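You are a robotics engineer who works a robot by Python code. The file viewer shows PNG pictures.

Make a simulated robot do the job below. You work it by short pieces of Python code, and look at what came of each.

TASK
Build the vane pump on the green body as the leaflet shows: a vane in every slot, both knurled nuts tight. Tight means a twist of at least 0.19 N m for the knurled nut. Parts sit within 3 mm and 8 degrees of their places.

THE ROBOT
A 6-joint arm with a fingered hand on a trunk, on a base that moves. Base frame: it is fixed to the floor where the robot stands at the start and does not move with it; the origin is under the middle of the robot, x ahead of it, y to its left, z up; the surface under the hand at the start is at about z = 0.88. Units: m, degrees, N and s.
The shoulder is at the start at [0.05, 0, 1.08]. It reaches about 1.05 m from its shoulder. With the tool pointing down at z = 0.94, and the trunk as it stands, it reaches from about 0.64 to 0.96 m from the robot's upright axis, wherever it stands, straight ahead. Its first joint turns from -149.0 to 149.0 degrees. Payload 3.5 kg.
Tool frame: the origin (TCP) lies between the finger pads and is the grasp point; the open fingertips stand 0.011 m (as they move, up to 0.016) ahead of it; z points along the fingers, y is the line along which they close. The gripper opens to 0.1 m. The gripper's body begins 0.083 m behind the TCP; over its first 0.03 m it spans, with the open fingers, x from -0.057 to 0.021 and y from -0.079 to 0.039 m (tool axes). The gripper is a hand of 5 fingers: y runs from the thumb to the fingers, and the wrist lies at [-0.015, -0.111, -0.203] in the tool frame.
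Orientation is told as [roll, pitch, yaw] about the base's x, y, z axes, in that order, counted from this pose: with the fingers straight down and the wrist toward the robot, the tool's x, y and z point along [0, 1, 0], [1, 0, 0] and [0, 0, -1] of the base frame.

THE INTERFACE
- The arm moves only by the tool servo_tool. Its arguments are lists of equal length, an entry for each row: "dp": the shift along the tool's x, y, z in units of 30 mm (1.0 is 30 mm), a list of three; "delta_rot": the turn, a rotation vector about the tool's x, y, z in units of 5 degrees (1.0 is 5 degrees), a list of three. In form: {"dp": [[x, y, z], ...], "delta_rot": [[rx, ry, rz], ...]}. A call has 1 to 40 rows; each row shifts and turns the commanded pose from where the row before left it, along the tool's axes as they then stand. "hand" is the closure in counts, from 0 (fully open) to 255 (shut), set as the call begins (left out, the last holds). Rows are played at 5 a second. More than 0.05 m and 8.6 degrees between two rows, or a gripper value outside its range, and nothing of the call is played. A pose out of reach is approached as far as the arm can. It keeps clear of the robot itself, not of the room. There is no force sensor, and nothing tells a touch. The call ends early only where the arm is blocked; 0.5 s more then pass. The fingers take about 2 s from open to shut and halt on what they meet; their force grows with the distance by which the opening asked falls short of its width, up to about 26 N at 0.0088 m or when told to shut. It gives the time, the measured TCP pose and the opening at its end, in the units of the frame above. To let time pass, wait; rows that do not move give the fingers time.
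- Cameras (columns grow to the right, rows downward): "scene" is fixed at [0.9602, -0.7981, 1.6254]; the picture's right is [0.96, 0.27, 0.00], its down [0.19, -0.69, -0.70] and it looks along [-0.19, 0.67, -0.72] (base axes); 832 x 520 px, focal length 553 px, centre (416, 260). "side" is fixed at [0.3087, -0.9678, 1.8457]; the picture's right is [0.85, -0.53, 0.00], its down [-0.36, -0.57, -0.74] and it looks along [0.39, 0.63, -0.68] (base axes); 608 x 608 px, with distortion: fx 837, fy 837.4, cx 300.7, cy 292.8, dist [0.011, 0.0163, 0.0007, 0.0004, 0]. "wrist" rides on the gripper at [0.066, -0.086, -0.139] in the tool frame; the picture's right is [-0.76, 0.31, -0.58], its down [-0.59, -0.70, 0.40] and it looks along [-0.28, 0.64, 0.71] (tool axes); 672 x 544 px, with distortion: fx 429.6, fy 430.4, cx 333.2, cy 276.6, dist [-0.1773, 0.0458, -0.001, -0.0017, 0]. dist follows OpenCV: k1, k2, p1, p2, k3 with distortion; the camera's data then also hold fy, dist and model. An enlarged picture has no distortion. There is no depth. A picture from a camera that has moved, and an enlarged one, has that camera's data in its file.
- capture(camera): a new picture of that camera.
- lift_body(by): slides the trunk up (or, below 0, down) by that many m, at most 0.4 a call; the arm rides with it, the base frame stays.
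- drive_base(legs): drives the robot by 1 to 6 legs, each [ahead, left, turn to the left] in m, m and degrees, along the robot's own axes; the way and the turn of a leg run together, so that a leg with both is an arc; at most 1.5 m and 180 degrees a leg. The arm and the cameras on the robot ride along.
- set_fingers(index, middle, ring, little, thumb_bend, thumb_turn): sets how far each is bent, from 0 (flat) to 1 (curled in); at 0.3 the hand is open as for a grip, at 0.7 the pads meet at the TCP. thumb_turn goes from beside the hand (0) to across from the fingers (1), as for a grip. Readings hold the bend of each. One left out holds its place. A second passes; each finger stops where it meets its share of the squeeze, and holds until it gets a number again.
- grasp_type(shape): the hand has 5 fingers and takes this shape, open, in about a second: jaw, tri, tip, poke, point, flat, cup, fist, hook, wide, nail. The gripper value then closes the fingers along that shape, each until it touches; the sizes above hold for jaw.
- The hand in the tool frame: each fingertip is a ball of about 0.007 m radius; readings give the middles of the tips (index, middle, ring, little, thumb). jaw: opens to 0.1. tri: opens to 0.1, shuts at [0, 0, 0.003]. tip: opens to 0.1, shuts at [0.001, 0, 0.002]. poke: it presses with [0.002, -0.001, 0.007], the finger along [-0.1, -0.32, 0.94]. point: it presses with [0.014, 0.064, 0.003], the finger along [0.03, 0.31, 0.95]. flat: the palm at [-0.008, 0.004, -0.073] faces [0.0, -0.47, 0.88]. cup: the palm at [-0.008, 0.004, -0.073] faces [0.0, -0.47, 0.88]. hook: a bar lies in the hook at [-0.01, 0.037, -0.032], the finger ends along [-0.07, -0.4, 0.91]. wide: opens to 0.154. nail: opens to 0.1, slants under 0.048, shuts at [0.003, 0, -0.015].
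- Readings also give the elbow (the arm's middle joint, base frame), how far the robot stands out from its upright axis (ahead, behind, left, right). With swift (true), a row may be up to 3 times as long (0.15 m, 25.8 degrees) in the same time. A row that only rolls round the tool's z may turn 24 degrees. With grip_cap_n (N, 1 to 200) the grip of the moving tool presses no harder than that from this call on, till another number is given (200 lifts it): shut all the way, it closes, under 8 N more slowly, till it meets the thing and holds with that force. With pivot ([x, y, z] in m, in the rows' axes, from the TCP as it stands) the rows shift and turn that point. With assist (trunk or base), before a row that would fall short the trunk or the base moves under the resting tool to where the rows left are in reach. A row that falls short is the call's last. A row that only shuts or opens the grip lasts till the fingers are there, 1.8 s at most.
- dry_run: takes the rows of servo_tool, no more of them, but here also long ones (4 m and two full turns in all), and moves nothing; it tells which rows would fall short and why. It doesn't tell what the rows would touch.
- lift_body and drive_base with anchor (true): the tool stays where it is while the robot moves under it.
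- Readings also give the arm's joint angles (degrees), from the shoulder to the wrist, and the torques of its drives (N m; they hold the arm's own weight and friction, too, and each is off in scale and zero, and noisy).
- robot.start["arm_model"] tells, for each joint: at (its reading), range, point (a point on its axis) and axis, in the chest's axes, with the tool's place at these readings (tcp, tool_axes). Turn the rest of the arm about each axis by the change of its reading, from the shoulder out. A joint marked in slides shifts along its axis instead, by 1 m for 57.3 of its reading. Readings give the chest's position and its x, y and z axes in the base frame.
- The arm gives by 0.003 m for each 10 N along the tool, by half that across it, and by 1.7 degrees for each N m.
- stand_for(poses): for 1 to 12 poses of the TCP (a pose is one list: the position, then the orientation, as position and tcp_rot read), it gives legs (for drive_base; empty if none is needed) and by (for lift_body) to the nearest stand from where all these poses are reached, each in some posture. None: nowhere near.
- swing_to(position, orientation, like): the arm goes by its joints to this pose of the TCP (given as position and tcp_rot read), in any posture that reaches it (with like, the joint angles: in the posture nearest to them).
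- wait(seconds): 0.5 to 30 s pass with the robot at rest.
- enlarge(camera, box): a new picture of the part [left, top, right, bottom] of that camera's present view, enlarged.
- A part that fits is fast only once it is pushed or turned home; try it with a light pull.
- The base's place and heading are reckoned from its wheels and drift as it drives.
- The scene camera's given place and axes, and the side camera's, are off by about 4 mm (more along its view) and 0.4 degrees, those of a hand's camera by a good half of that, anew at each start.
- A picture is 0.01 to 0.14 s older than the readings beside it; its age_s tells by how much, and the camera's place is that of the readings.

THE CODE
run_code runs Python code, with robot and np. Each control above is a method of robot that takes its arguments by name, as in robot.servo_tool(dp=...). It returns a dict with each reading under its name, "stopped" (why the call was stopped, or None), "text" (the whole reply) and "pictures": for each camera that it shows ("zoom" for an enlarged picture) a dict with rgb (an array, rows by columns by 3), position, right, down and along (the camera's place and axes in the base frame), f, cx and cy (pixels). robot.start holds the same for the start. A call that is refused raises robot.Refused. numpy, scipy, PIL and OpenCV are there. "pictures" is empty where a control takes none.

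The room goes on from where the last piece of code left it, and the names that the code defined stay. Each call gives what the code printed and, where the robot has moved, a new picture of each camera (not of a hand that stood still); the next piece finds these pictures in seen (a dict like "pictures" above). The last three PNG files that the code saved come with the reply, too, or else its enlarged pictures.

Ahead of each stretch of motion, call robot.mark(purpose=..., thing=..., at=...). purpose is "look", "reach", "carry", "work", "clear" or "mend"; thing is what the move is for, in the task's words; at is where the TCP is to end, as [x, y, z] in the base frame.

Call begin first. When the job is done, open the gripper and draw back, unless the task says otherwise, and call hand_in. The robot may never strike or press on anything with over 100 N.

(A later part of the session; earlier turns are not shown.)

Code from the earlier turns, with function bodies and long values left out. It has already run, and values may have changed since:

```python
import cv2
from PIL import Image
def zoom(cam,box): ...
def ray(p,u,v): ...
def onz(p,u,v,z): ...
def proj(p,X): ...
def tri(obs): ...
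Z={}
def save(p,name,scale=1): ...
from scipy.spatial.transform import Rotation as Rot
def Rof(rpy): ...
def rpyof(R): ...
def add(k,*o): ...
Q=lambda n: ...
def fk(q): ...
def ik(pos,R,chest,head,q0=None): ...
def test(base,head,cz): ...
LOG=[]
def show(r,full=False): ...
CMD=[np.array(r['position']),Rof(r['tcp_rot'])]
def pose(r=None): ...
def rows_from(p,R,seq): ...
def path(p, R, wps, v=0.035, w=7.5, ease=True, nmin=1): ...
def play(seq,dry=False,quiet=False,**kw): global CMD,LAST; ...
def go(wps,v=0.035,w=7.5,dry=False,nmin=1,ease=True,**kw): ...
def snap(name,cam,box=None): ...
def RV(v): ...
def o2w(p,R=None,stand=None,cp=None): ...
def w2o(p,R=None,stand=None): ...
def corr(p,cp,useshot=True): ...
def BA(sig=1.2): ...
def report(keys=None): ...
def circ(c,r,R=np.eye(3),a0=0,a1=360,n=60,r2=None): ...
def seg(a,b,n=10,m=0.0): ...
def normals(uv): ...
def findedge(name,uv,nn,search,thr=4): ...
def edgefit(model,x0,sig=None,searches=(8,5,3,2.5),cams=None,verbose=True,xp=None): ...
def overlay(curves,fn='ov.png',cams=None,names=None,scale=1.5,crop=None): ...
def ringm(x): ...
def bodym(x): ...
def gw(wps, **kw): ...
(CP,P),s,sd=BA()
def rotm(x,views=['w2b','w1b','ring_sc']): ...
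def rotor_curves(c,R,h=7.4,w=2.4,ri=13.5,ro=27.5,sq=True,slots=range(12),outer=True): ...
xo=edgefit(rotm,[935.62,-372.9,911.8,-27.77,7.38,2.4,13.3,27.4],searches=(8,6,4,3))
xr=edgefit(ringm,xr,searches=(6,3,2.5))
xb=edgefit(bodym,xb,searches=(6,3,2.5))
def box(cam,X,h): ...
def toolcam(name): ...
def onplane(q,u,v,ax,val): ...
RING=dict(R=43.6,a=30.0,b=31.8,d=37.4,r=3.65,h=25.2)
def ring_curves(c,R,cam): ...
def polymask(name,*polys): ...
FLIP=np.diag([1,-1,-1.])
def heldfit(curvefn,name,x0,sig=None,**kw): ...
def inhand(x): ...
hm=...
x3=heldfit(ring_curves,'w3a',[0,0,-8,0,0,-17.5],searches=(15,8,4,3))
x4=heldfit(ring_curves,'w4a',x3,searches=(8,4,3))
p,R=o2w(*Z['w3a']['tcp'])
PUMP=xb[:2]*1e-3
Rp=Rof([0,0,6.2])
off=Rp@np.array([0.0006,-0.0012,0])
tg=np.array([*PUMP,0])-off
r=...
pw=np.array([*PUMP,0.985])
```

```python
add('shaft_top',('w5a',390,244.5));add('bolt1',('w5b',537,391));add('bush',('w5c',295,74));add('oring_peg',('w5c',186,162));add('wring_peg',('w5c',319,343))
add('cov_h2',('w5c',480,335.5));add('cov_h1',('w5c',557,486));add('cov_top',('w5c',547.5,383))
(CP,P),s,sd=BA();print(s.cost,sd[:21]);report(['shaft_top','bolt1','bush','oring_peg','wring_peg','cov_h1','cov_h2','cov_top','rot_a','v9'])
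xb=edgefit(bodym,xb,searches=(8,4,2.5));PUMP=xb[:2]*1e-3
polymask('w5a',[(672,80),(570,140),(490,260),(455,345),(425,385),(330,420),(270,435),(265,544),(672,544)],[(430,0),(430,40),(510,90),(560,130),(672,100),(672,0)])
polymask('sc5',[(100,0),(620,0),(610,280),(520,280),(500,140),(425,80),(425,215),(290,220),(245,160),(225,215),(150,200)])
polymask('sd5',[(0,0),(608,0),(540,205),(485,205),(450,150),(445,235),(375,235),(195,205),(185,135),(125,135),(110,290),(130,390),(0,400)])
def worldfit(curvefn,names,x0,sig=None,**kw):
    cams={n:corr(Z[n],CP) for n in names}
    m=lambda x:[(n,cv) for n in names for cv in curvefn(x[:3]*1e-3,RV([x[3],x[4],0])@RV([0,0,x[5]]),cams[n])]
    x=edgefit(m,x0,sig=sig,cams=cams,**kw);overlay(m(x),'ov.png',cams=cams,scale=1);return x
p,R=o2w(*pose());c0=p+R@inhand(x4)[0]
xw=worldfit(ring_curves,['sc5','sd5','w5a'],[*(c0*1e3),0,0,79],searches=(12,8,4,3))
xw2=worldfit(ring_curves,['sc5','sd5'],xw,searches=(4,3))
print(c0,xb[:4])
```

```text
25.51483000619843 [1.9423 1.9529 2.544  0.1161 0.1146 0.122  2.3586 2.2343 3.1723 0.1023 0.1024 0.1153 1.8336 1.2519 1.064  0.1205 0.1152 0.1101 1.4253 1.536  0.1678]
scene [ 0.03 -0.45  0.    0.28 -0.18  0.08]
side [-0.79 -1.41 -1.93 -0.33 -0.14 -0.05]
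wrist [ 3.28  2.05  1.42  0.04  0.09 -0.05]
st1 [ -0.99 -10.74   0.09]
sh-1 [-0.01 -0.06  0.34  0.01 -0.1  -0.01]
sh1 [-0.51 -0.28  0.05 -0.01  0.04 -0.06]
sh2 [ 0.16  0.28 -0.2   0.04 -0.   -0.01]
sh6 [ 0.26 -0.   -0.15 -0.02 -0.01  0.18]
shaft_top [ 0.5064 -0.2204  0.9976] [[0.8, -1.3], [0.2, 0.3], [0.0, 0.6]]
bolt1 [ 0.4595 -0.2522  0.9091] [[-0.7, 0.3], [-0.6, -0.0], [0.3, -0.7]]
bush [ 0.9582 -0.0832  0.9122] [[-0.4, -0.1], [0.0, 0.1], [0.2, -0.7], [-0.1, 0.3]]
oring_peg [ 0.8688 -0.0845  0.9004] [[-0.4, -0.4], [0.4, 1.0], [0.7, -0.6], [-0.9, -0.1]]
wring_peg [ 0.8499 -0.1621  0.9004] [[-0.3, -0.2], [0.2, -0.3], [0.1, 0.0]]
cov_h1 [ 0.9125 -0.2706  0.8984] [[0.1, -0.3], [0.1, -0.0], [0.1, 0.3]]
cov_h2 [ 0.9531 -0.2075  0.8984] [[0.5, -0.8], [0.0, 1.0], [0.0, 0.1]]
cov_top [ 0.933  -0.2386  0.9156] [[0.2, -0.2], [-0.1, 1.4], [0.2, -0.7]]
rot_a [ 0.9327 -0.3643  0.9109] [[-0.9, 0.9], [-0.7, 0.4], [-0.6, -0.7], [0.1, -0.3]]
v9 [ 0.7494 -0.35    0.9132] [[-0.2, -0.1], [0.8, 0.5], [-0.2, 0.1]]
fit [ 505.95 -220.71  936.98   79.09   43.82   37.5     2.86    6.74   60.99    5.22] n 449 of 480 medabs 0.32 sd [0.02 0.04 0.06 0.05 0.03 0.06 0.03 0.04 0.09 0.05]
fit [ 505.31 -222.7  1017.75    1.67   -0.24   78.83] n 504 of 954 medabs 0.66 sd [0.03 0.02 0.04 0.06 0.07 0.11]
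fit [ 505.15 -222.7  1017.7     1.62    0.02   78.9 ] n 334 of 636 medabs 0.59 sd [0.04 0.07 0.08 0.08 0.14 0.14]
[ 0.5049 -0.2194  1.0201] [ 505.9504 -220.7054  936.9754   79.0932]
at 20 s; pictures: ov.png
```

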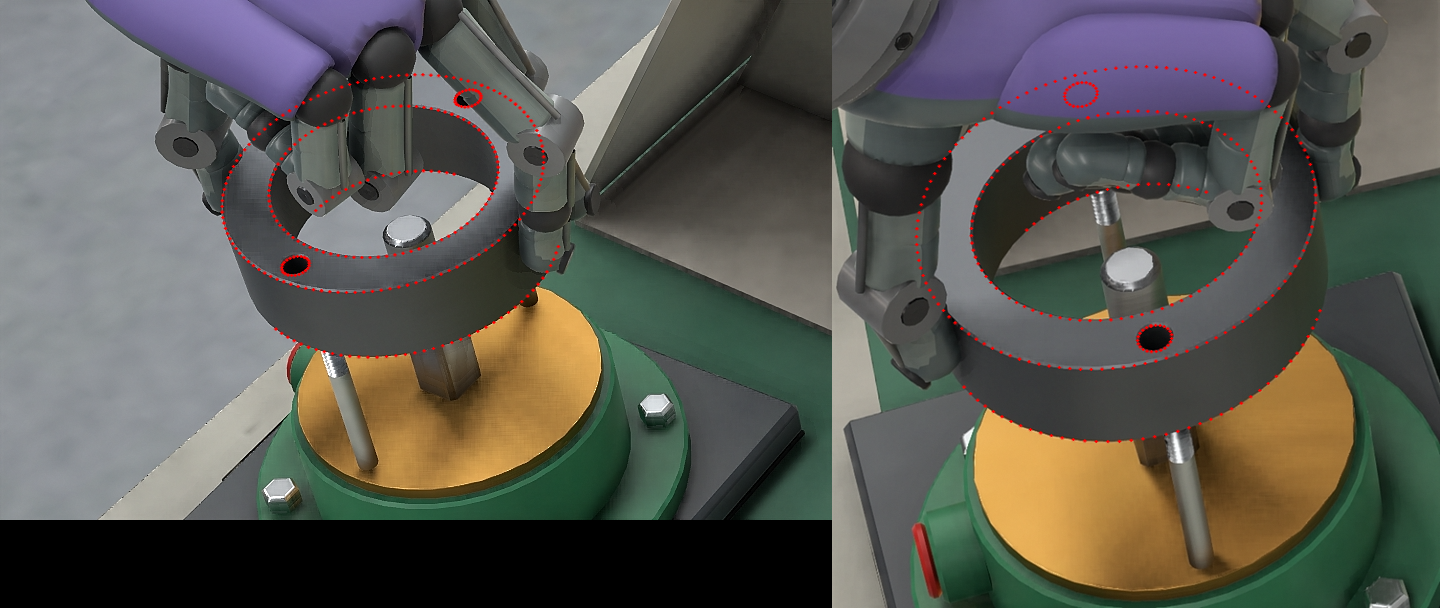

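```python
def objpose(x): return x[:3]*1e-3,RV([x[3],x[4],0])@RV([0,0,x[5]])
def delta_cmd(cur,des):
    (c1,R1),(c2,R2)=w2o(*cur),w2o(*des);dR=R2@R1.T;p,_=pose()
    return CMD[0]+(c2+dR@(p-c1)-p),dR@CMD[1]
des=(np.array([*PUMP,1.0152]),RV([0,0,xb[3]]))
p_before=pose()
r=go([delta_cmd(objpose(np.r_[505.2,-222.7,1017.7,1.65,-0.1,78.85]),des)],nmin=2)
print('moved',(pose()[0]-p_before[0])*1e3)
def resnap(new,old,cam,bx):
    snap(new,cam,bx)
    if 'mask' in Z[old]: Z[new]['mask']=Z[old]['mask']
resnap('w6a','w5a','wrist',[150,240,400,500]);resnap('sc6','sc5','scene',box('scene',pw,70));resnap('sd6','sd5','side',box('side',pw,51))
xw=worldfit(ring_curves,['sc6','sd6','w6a'],[*(des[0]*1e3),0,0,79],searches=(10,6,4,3))
xw2=worldfit(ring_curves,['sc6','sd6'],xw,searches=(4,3))
```

```text
t 20.2 pos [ 0.5095 -0.2092  1.0084] rot [-1.7, 0.2, 6.4] err mm [-1.4 -1.5  1. ] deg [-0.06 -0.09 -0.04] w 0.0889 stop None
moved [ 1.5  0.3 -1.8]
fit [ 506.36 -222.32 1015.87    0.32    0.68   79.65] n 518 of 954 medabs 0.67 sd [0.03 0.02 0.04 0.06 0.07 0.1 ]
fit [ 506.49 -222.23 1015.78    0.42    0.17   79.36] n 349 of 636 medabs 0.62 sd [0.04 0.07 0.08 0.07 0.13 0.13]
at 20 s; pictures: scene, wrist, side, ov.png
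```

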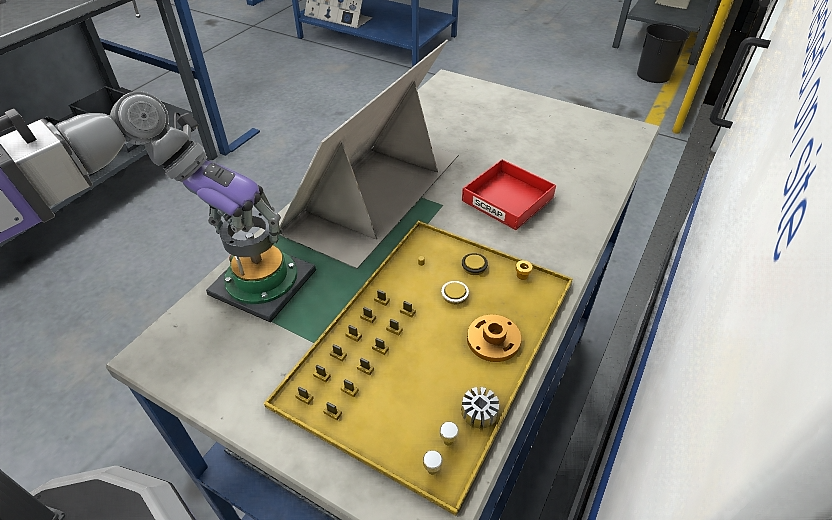

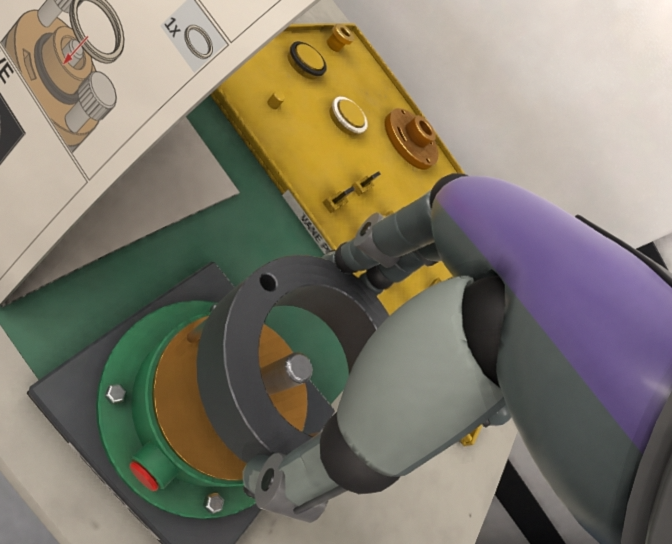

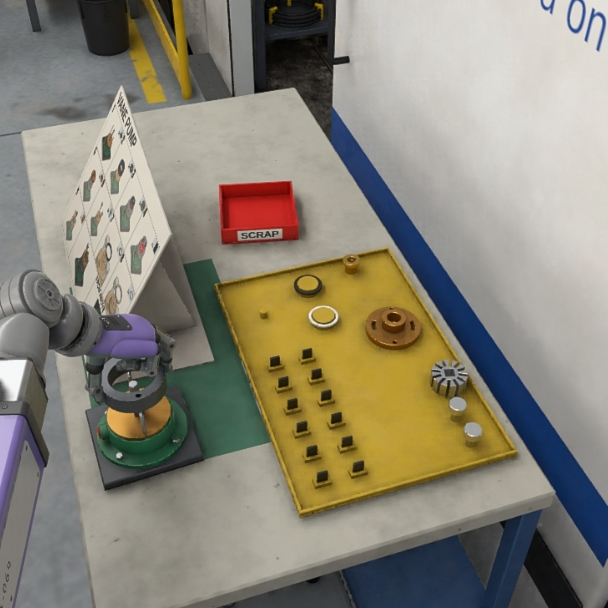

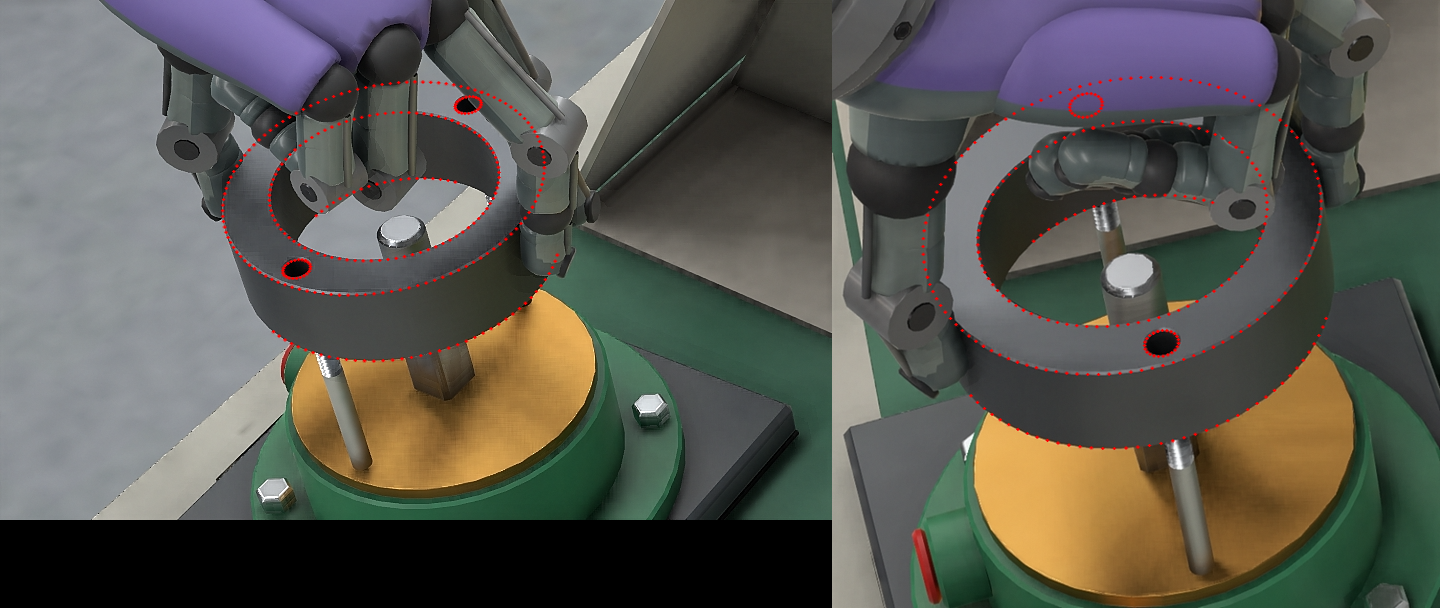

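```python
def delta_pose(cur,des):
    (c1,R1),(c2,R2)=w2o(*cur),w2o(*des);dR=R2@R1.T;p,R=pose()
    return c2+dR@(p-c1),dR@R
def settle(tp,tR,tol=0.0004,ztol=0.0015,n=3,rtol=0.5,gain=1.0):
    for i in range(n):
        p,R=pose();e=tp-p;er=Rot.from_matrix(tR@R.T).as_rotvec()
        if np.linalg.norm(e[:2])<tol and abs(e[2])<ztol and np.degrees(np.linalg.norm(er))<rtol: break
        if abs(e[2])<ztol: e[2]=0
        if np.degrees(np.linalg.norm(er))<rtol: er*=0
        go([(CMD[0]+gain*e,Rot.from_rotvec(er).as_matrix()@CMD[1])],v=0.01)
    e=tp-pose()[0];print('  left',np.round(e*1e3,2));return e
tp,tR=delta_pose(objpose(np.r_[506.45,-222.27,1015.8,0.37,0.3,79.45]),(np.array([*PUMP,1.0145]),RV([0,0,xb[3]])))
e=settle(tp,tR,ztol=0.001)
if np.linalg.norm(e[:2])<0.0007:
    r=go([(CMD[0]+[0,0,-0.010],CMD[1])],v=0.003);print(r['joint torques'],r['fingertips'])
resnap('w7a','w5a','wrist',[150,240,400,500]);resnap('sc7','sc5','scene',box('scene',pw,70));resnap('sd7','sd5','side',box('side',pw,51))
for n in('sc7','sd7'): Z[n]['mask']=np.roll(Z[n]['mask'],25,0)
xw=worldfit(ring_curves,['sc7','sd7','w7a'],[*PUMP*1e3,1014.5-(tp[2]-pose()[0][2])*1e3,0,0,79],searches=(10,6,4,3))
```

```text
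t 20.9 pos [ 0.5086 -0.2071  1.0054] rot [-2.1, 0.0, 6.4] err mm [-1.9 -0.9 -0.7] deg [-0.07 -0.03  0.32] w 0.0889 stop None
t 21.4 pos [ 0.5093 -0.2081  1.0082] rot [-2.1, 0.0, 6.4] err mm [-1.6 -1.3  0.4] deg [-0.07 -0.03  0.32] w 0.0899 stop None
t 21.8 pos [ 0.5092 -0.2077  1.0073] rot [-2.1, 0.0, 6.4] err mm [-1.5 -1.3  0.6] deg [-0.07 -0.03  0.32] w 0.0902 stop None
  left [-0.15  0.   -0.2 ]
t 23.4 pos [ 0.509  -0.2078  0.9959] rot [-2.1, 0.0, 6.4] err mm [-1.7 -1.4 -0.8] deg [-0.07 -0.03  0.32] w 0.0893 stop None
[0.27, 18.4, -0.76, 1.4, -1.07, 0.93, 0.09] [[0.0086, 0.049, 0.0024], [-0.0087, 0.0464, 0.0051], [-0.0229, -0.0186, -0.0556], [-0.0321, -0.0169, -0.0629], [0.0013, -0.049, 0.0036]]
fit [ 506.53 -220.53 1002.96    1.19   -0.4    77.95] n 501 of 954 medabs 0.81 sd [0.03 0.03 0.04 0.07 0.08 0.11]
at 23 s; pictures: scene, wrist, side
```

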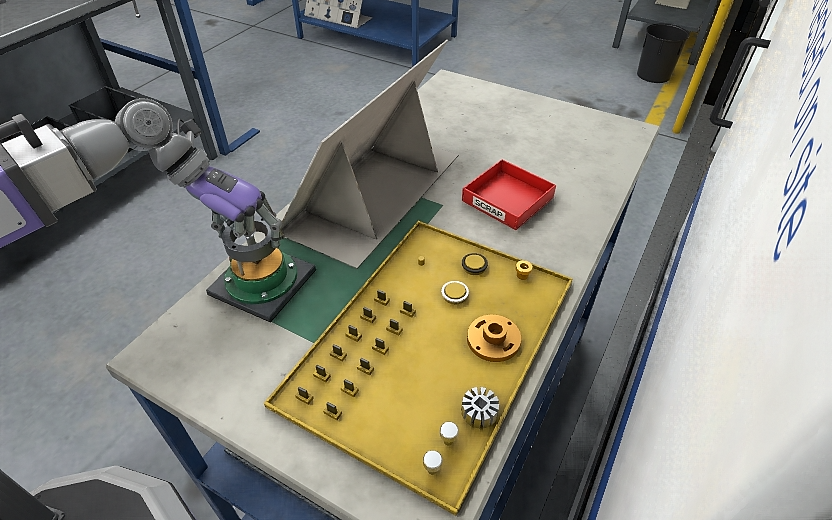

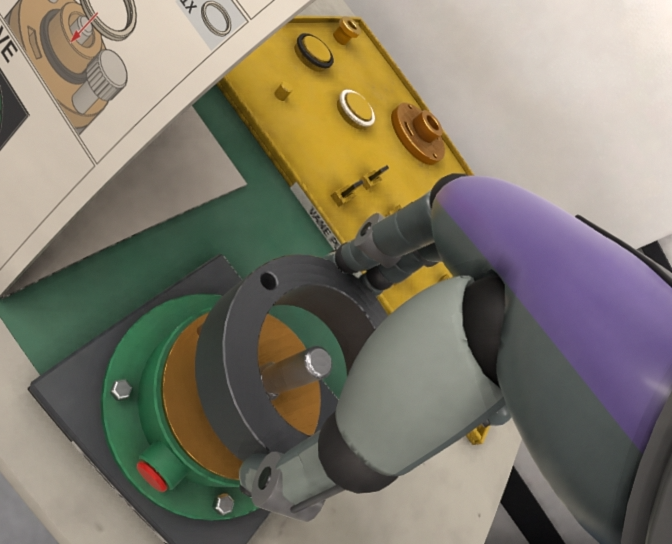

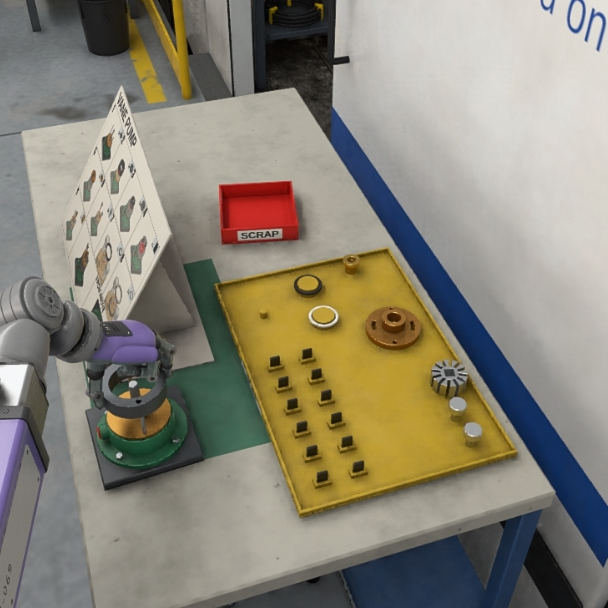

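```python
r=go([(CMD[0]+[0,0,-0.0405],CMD[1])],v=0.006);print(r['joint torques'],r['fingertips'])
pw2=np.array([*PUMP,0.96])
resnap('w8a','w5a','wrist',[150,240,400,500]);snap('sc8','scene',box('scene',pw2,70));snap('sd8','side',box('side',pw2,51))
xw=worldfit(ring_curves,['sc8','sd8','w8a'],[*PUMP*1e3,963,0,0,79],searches=(10,6,4,3))
```

```text
t 25.5 pos [ 0.5083 -0.2076  0.9572] rot [-2.1, 0.0, 6.4] err mm [-2.4 -1.2  1. ] deg [-0.07 -0.03  0.32] w 0.0893 stop None
[0.92, 18.3, -0.89, 0.3, -1.32, 0.94, 0.08] [[0.01, 0.0473, 0.0036], [-0.009, 0.0476, 0.0047], [-0.0229, -0.0186, -0.0556], [-0.0321, -0.0169, -0.0629], [0.0002, -0.0489, 0.0041]]
fit [ 506.08 -220.6   963.99    0.03    0.3    79.35] n 610 of 954 medabs 0.84 sd [0.03 0.03 0.04 0.06 0.08 0.11]
at 25 s; pictures: scene, wrist, side
```

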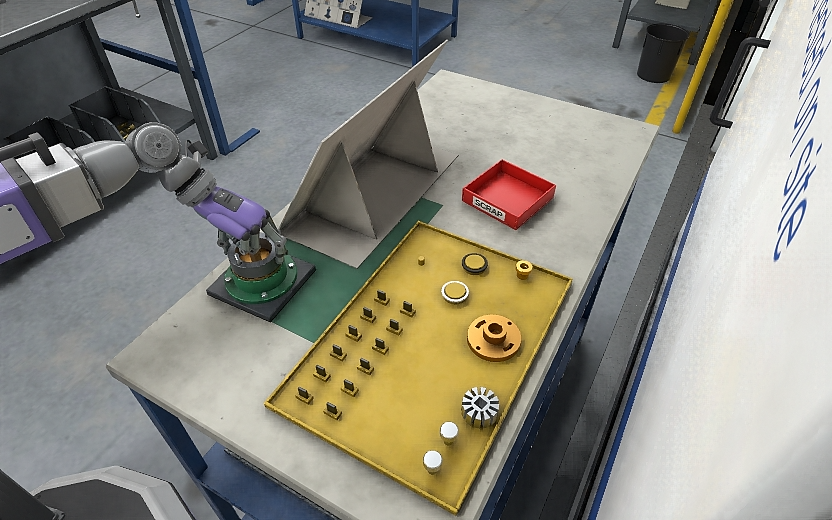

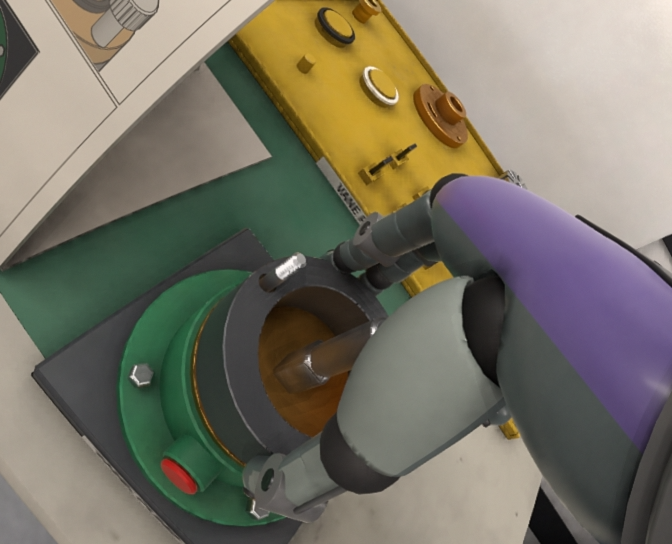

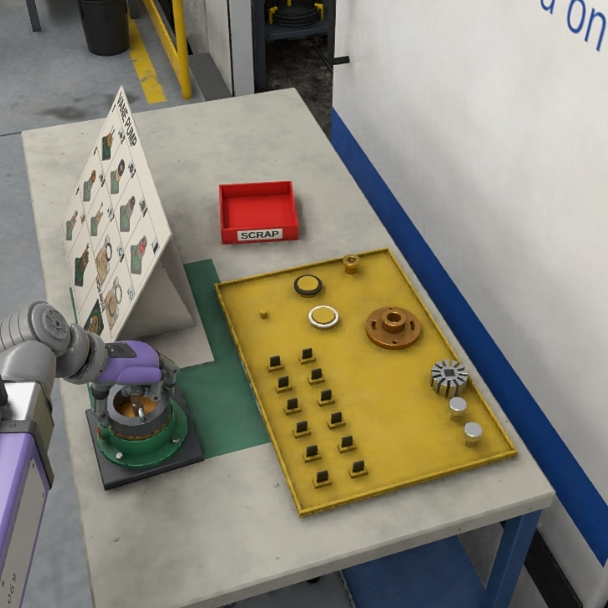

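```python
r=go([(CMD[0]+[0,0,-0.003],CMD[1])],v=0.003)
robot.mark(purpose='clear',thing='cam ring',at=[0.51,-0.21,1.03])
r=go([(CMD[0],CMD[1])],hand=0)
r=gw([([*PUMP,1.0],CMD[1]),([PUMP[0]+0.01,PUMP[1]-0.005,1.035],6)],v=0.025)
snap('w9a','wrist',[110,260,340,480]);snap('sc9','scene',box('scene',pw2,70));snap('sd9','side',box('side',pw2,51))
q=corr(Z['body_sc'],CP)
pts=[onz(q,*uv,xb[2]*1e-3)[:2]-PUMP for uv in [(374,229),(395,239),(402,238),(425,216)]];print(np.array(pts)*1e3)
print([np.degrees(np.arctan2(*(pts[b]-pts[a])[::-1])) for a,b in[(0,1),(2,3)]])
```

```text
t 26.0 pos [ 0.5094 -0.2086  0.9562] rot [-2.2, 0.0, 6.3] err mm [-1.3 -2.2  3. ] deg [-0.17 -0.04  0.22] w 0.0893 stop None
t 27.5 pos [ 0.509  -0.2086  0.953 ] rot [-2.1, 0.2, 6.4] err mm [-1.7 -2.2 -0.2] deg [-0.09  0.17  0.32] w 0.0989 stop None
t 29.7 pos [ 0.5161 -0.2166  1.0359] rot [-0.3, 0.1, 5.9] err mm [-0.9 -1.8  0.9] deg [-0.31  0.07 -0.01] w 0.0986 stop None
[[-6.7808 -5.1783]
 [ 2.2106 -7.5393]
 [ 4.2531 -6.4865]
 [ 6.9168  5.0019]]
[np.float64(-14.712992066348486), np.float64(76.94611176306641)]
at 30 s; pictures: scene, wrist, side, 083_zoom.png, 084_zoom.png, 085_zoom.png
```

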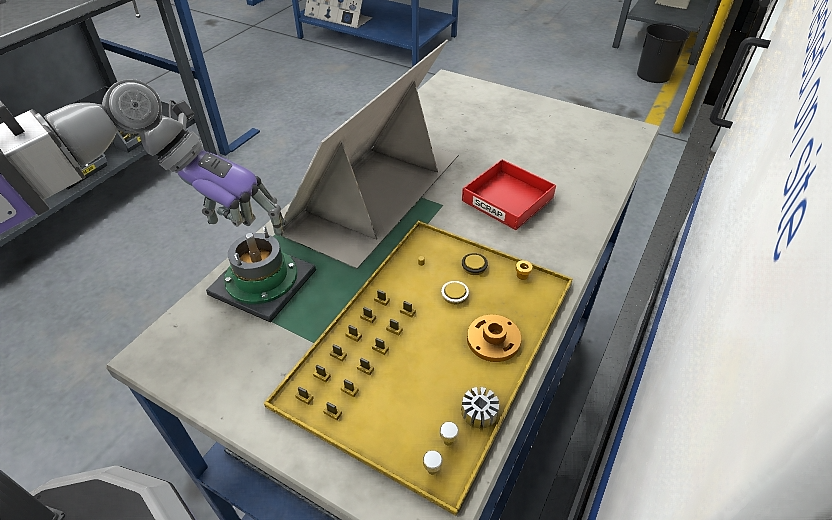

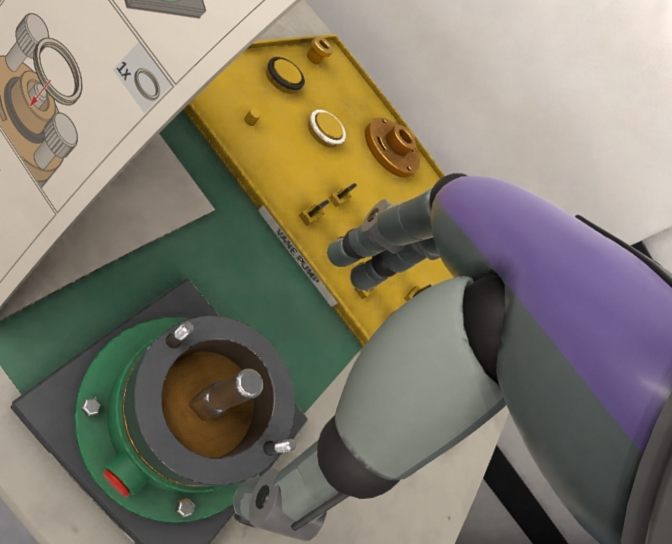

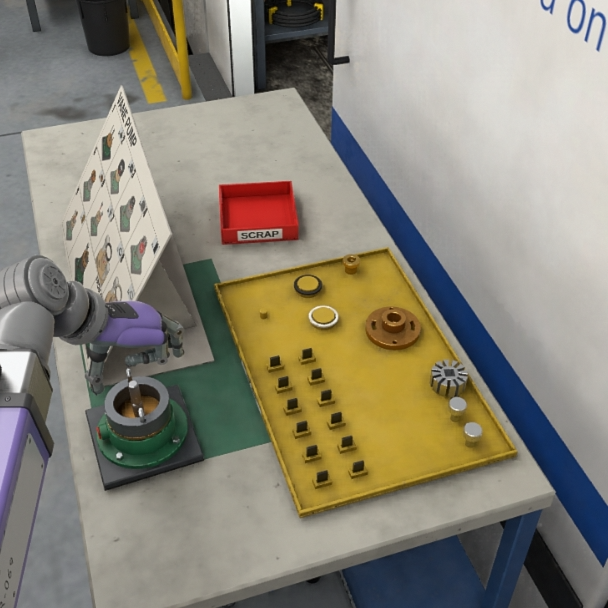

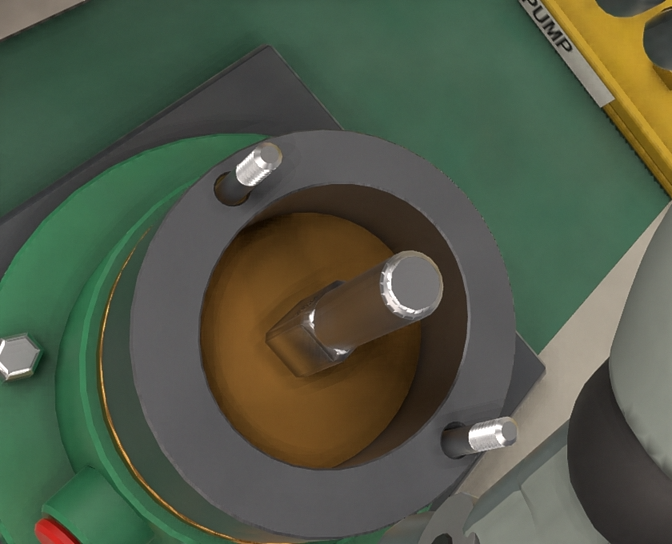

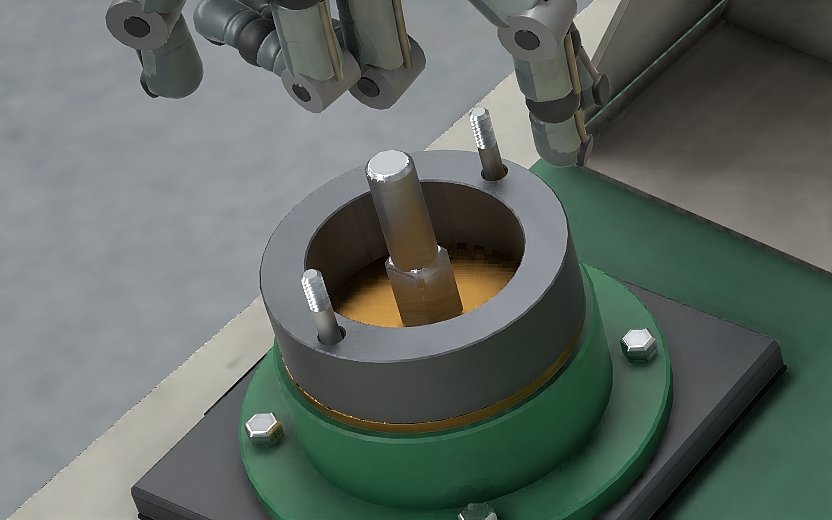

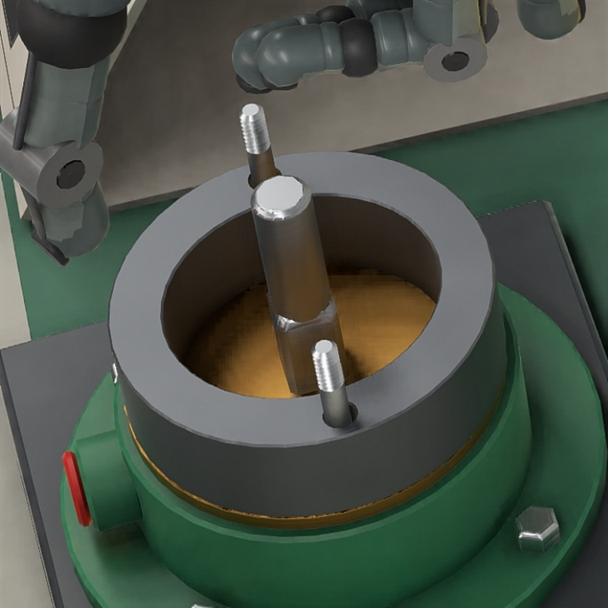

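```python
add('studF_top',('w9a',271.5,154));add('studN_top',('w9a',509.5,432));add('shaft_top',('w9a',415,283))
snap('w9c','wrist',[235,25,425,225])
snap('w9d','wrist',[170,355,283,445])
def sq_curves(x):
    c=np.array([*PUMP,xb[2]*1e-3]);R=RV([0,0,x[0]]);h=x[1]*1e-3;H=x[2]*1e-3;o=[]
    for n in['w9d','body_sc','body_sd2']:
        d=R.T@(Z[n]['position']-c)
        for k in range(4):
            Rk=RV([0,0,90*k]);nrm=Rk[:,0]
            if nrm@d>0.03: o.append((n,c+seg([h,-h,0],[h,h,0],12,.15)@Rk.T@R.T))
            o.append((n,c+seg([h,-h,H],[h,h,H],8,.15)@Rk.T@R.T,(0,255,0)))
    return o
xw=worldfit(ring_curves,['sc9','sd9','w9a'],[*PUMP*1e3,962,0,0,79],searches=(6,4,3))
overlay(sq_curves([-10.9,6.75,21]),'ov.png',scale=1)
Image.fromarray(Z['w9c']['rgb']).save('w9c.png');Image.fromarray(Z['w9d']['rgb']).save('w9d.png')
```

```text
fit [ 506.3  -220.63  962.69    0.01    0.     79.73] n 836 of 954 medabs 0.95 sd [0.02 0.02 0.03 0.05 0.07 0.08]
at 30 s; pictures: w9c.png, w9d.png
```

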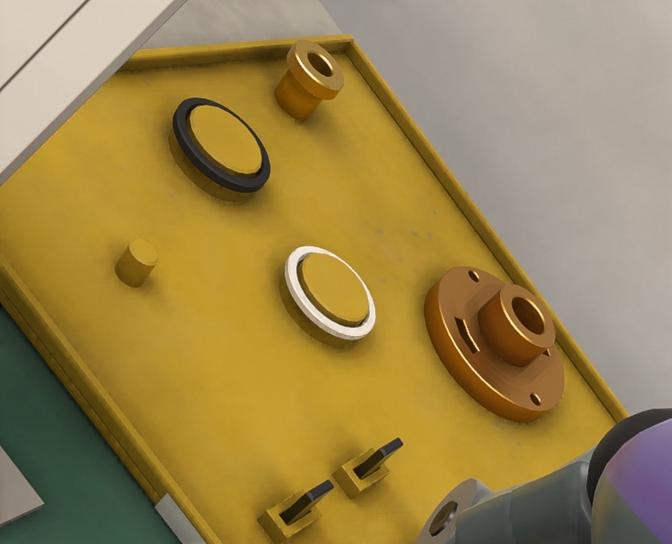

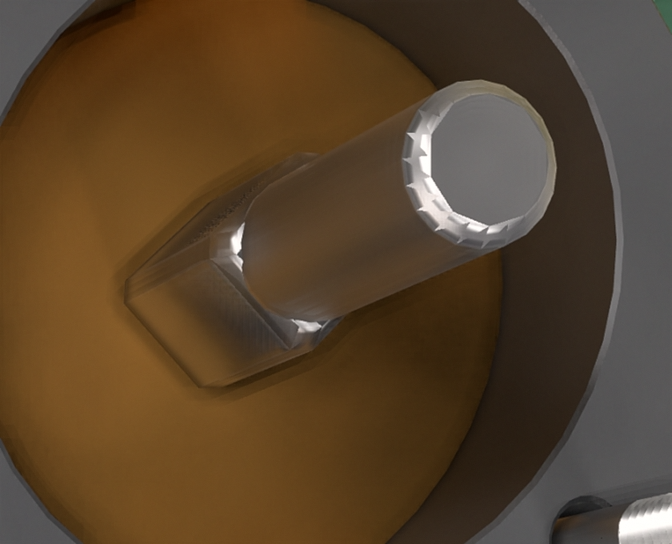

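```python
add('bush',('w9c',321,64));add('oring_peg',('w9c',226,138));add('wring_peg',('w9c',335,286.5));add('cov_h2',('w9c',474,275.5));add('cov_h1',('w9c',535,399));add('cov_top',('w9c',527.5,316))
add('v0',('w9c',321,489));add('v6',('w9c',392.5,445))
(CP,P),s,sd=BA();print(s.cost,sd[:21]);report(['shaft_top','studF_top','studN_top','v0','v6','bush'])
xb=edgefit(bodym,xb,searches=(8,4,2.5));PUMP=xb[:2]*1e-3
q=corr(Z['w9d'],CP)
for a,b,zz in [((126,303),(199,386),0),((209,258),(293,347),0.021)]:
    A,B=onz(q,*a,xb[2]*1e-3+zz),onz(q,*b,xb[2]*1e-3+zz);print((A[:2]-PUMP)*1e3,(B[:2]-PUMP)*1e3,np.degrees(np.arctan2(*(A-B)[1::-1])))
xo=edgefit(rotm,xo,searches=(10,6,4,3))
overlay(sq_curves([-10.9,6.75,21]),'sq.png',scale=1)
```

```text
29.52245359065202 [1.9156 1.9041 2.4696 0.1129 0.1119 0.117  2.3241 2.0747 3.1056 0.0958 0.1002 0.1103 1.7395 1.1978 1.0049 0.1145 0.1122 0.1094 1.3633 1.4624 0.1552]
scene [ 0.3  -0.28 -0.01  0.3  -0.19  0.07]
side [-0.64 -0.82 -1.63 -0.3  -0.15 -0.04]
wrist [ 2.97  2.01  1.55  0.06  0.12 -0.06]
st1 [ -1.38 -10.78   0.18]
sh-1 [-0.06 -0.06  0.27  0.05 -0.09 -0.02]
sh1 [-0.53 -0.29  0.03 -0.02  0.04 -0.11]
sh2 [ 0.15  0.23 -0.23  0.05 -0.01 -0.03]
sh6 [ 0.63  0.06 -0.1  -0.   -0.    0.11]
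sh15 [-0.19 -0.01  0.06 -0.06 -0.03  0.11]
shaft_top [ 0.5064 -0.2203  0.9975] [[0.8, -1.1], [0.0, 0.5], [0.1, 0.4], [0.0, -0.1]]
studF_top [ 0.5135 -0.1838  0.9869] [[0.1, -0.1], [0.7, -0.5], [-0.4, 0.8]]
studN_top [ 0.4989 -0.2573  0.9869] [[-0.8, -0.2], [0.1, 0.2], [0.0, -0.1]]
v0 [ 0.7302 -0.2094  0.9128] [[-0.2, 0.4], [-0.5, 0.4], [0.5, -1.2]]
v6 [ 0.7808 -0.2217  0.9128] [[0.3, -0.3], [0.4, -0.1], [-0.2, 1.2], [0.6, -0.9]]
bush [ 0.9583 -0.0831  0.9121] [[-0.4, -0.1], [0.1, 0.0], [0.5, -0.6], [0.1, 0.4], [-0.7, -0.3]]
fit [ 506.01 -220.63  936.95   79.08   43.82   37.49    2.86    6.74   60.96    5.23] n 449 of 480 medabs 0.31 sd [0.02 0.04 0.06 0.06 0.03 0.06 0.03 0.04 0.09 0.05]
[-5.5703  6.8192] [-7.6566 -3.7189] 78.80152451304645
[-4.9883  6.7187] [-6.7457 -4.3262] 80.95918673894309
fit [ 935.94 -374.18  910.93  -27.54    7.41    2.39   13.45   26.97] n 884 of 888 medabs 0.25 sd [0.02 0.01 0.03 0.03 0.02 0.01 0.02 0.02]
at 30 s; pictures: none, as the robot has not moved
```

```python
c=xo[:3]*1e-3;Rg=Rof([0,0,xo[3]])
robot.mark(purpose='reach',thing='rotor',at=w2o(c).tolist())
r=gw([([0.62,-0.29,1.04],-5),([c[0]-0.03,c[1]+0.005,0.985],Rg),([c[0],c[1],0.955],Rg),([c[0],c[1],0.930],Rg)],hand=70,v=0.04)
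print(r['fingertips'],r['joint angles'])
snap('w10a','wrist',[195,270,385,440])
```

```text
t 33.6 pos [ 0.9365 -0.3654  0.9293] rot [-0.1, -0.2, -27.6] err mm [-0.5 -1.  -0.7] deg [-0.18 -0.13  0.11] w 0.0716 stop None
[[0.0083, 0.0425, 0.003], [-0.0095, 0.0422, 0.0036], [-0.0248, -0.0175, -0.0406], [-0.033, -0.016, -0.0494], [0.0001, -0.0437, 0.0028]] [-28.0, 87.3, 0.0, 17.0, -32.3, -67.1, 62.0]
at 34 s; pictures: scene, wrist, side, 090_zoom.png
```

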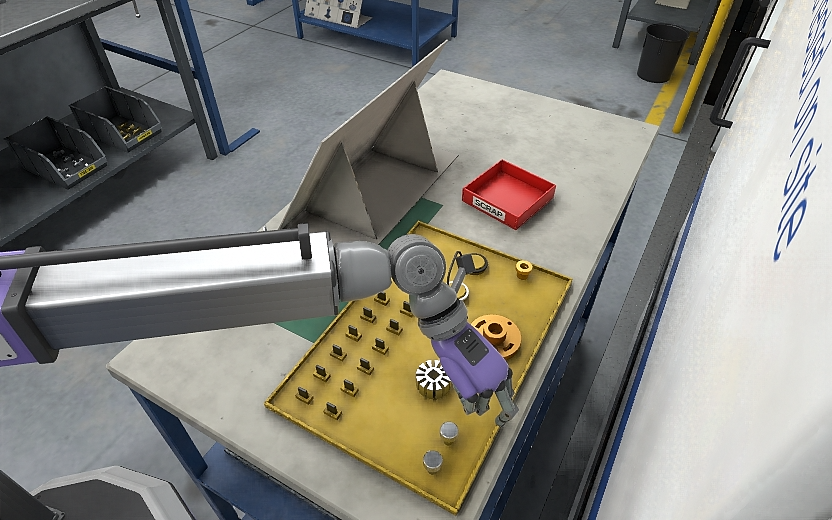

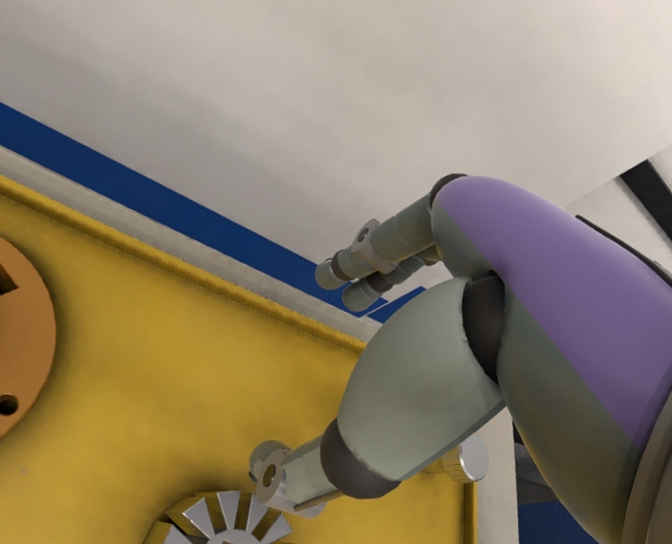

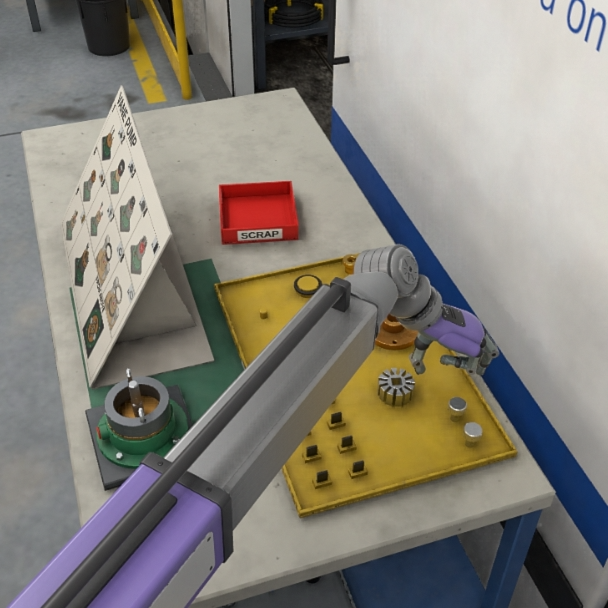

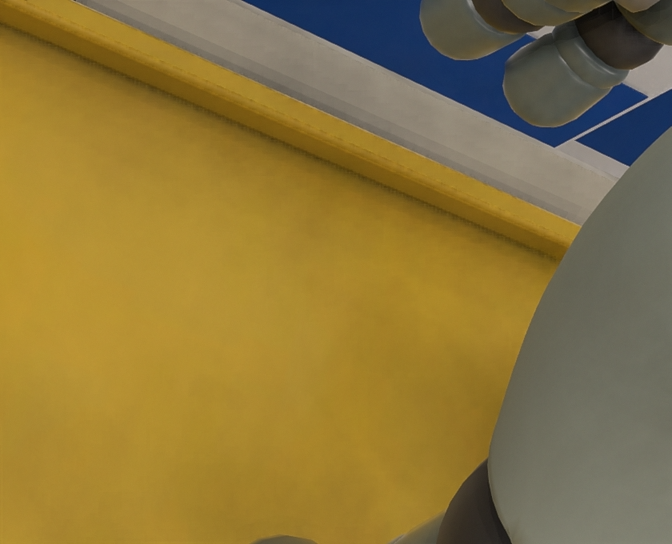

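```python
snap('sc10','scene',[365,333,505,421]);snap('sd10','side',[345,336,447,438]);snap('w10b','wrist',[130,440,330,544])
print(LOG[-1][2]['text'])
```

```text
time_s: 33.6
position: [0.9365, -0.3654, 0.9293]
tcp_rot: [-0.1, -0.2, -27.6]
grip_width: 0.0716
shape: tri
bend: [0.41, 0.41, 0.94, 0.96, 0.42, 0.99]
fingertips: [[0.0083, 0.0425, 0.003], [-0.0095, 0.0422, 0.0036], [-0.0248, -0.0175, -0.0406], [-0.033, -0.016, -0.0494], [0.0001, -0.0437, 0.0028]]
joint angles: [-28.0, 87.3, 0.0, 17.0, -32.3, -67.1, 62.0]
joint torques: [-0.97, 22.15, -1.05, -1.67, -0.54, 0.41, 0.04]
elbow: [0.7374, -0.3774, 1.1388]
joints allow a turn about the tool's z of: [20.0, -100.0]
trunk travel left (down, up): [-0.666, 0.044]
robot x, y, heading: [0.0866, -0.6778, -1.0]
stands out: [0.903, 0.348, 0.455, 0.31]
chest position: [0.0878, -0.6773, 1.1717]
chest axes: [[0.9998, -0.019, -0.0011], [0.019, 0.9998, -0.0015], [0.0011, 0.0015, 1.0]]
at 34 s; pictures: 092_zoom.png, 093_zoom.png, 094_zoom.png
```

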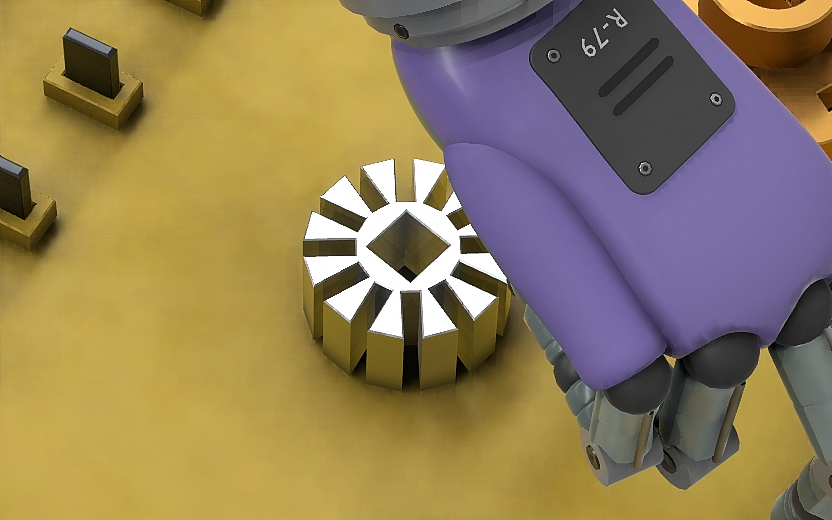

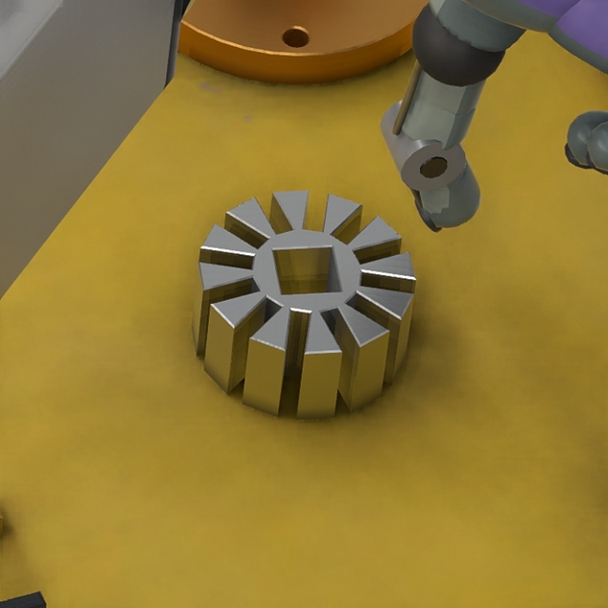

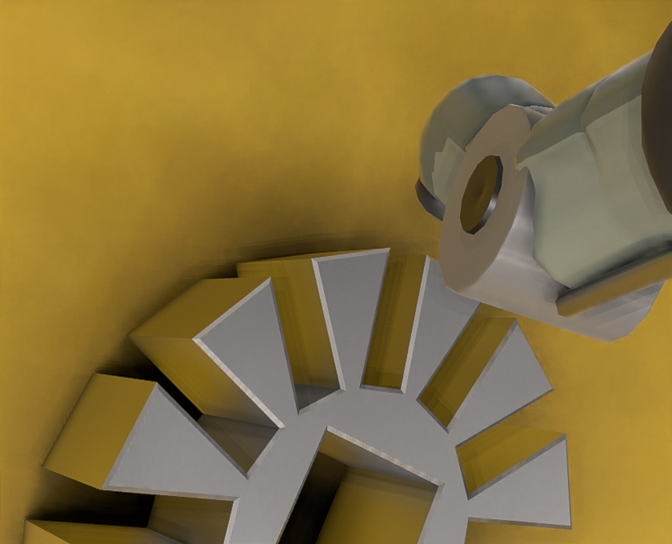

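```python
c0,e=tri([(Q('sc10'),408,246),(Q('sd10'),307,270)]);print(c0,e)
a,b=onz(Q('sd10'),274,249,c0[2]),onz(Q('sd10'),331,247,c0[2]);ang=np.degrees(np.arctan2(*(b-a)[1::-1]));print(ang)
polymask('sc10',[(445,0),(445,190),(510,280),(600,400),(832,400),(832,0)])
polymask('w10b',[(415,60),(435,270),(500,320),(620,350),(672,300),(672,0)])
rcur=lambda c,R,cam: rotor_curves(c,R,7.4,2.39,13.45,26.95)
xo2=worldfit(rcur,['sc10','sd10'],[*(c0*1e3),0,0,ang],searches=(6,4,3))
xo3=worldfit(rcur,['w10b'],xo2,sig=[5,5,.01,.001,.001,5],searches=(20,10,4,3))
c=xo2[:3]*1e-3;Rg=Rof([0,0,xo2[5]])
robot.mark(purpose='reach',thing='rotor',at=w2o(c).tolist())
r=gw([([0.90,-0.35,0.938],Rg),([c[0],c[1],0.932],Rg)],v=0.025)
snap('w11a','wrist',[195,280,385,450])
```

```text
[ 0.8585 -0.3465  0.9117] [8.434954598454832e-05, 8.434954598459615e-05]
-29.219078260086967
fit [ 858.46 -346.44  911.36   -0.15   -0.02  -28.05] n 554 of 592 medabs 0.44 sd [0.03 0.05 0.07 0.12 0.14 0.08]
fit [ 858.72 -347.02  911.36   -0.15   -0.02  -27.83] n 143 of 296 medabs 0.35 sd [0.02 0.02 0.01 0.   0.   0.06]
t 35.1 pos [ 0.8584 -0.3413  0.9344] rot [-0.1, -0.4, -28.2] err mm [-1.2 -4.8  2.4] deg [-0.28 -0.31  0.03] w 0.0716 stop None
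at 35 s; pictures: scene, wrist, side, ov.png
```

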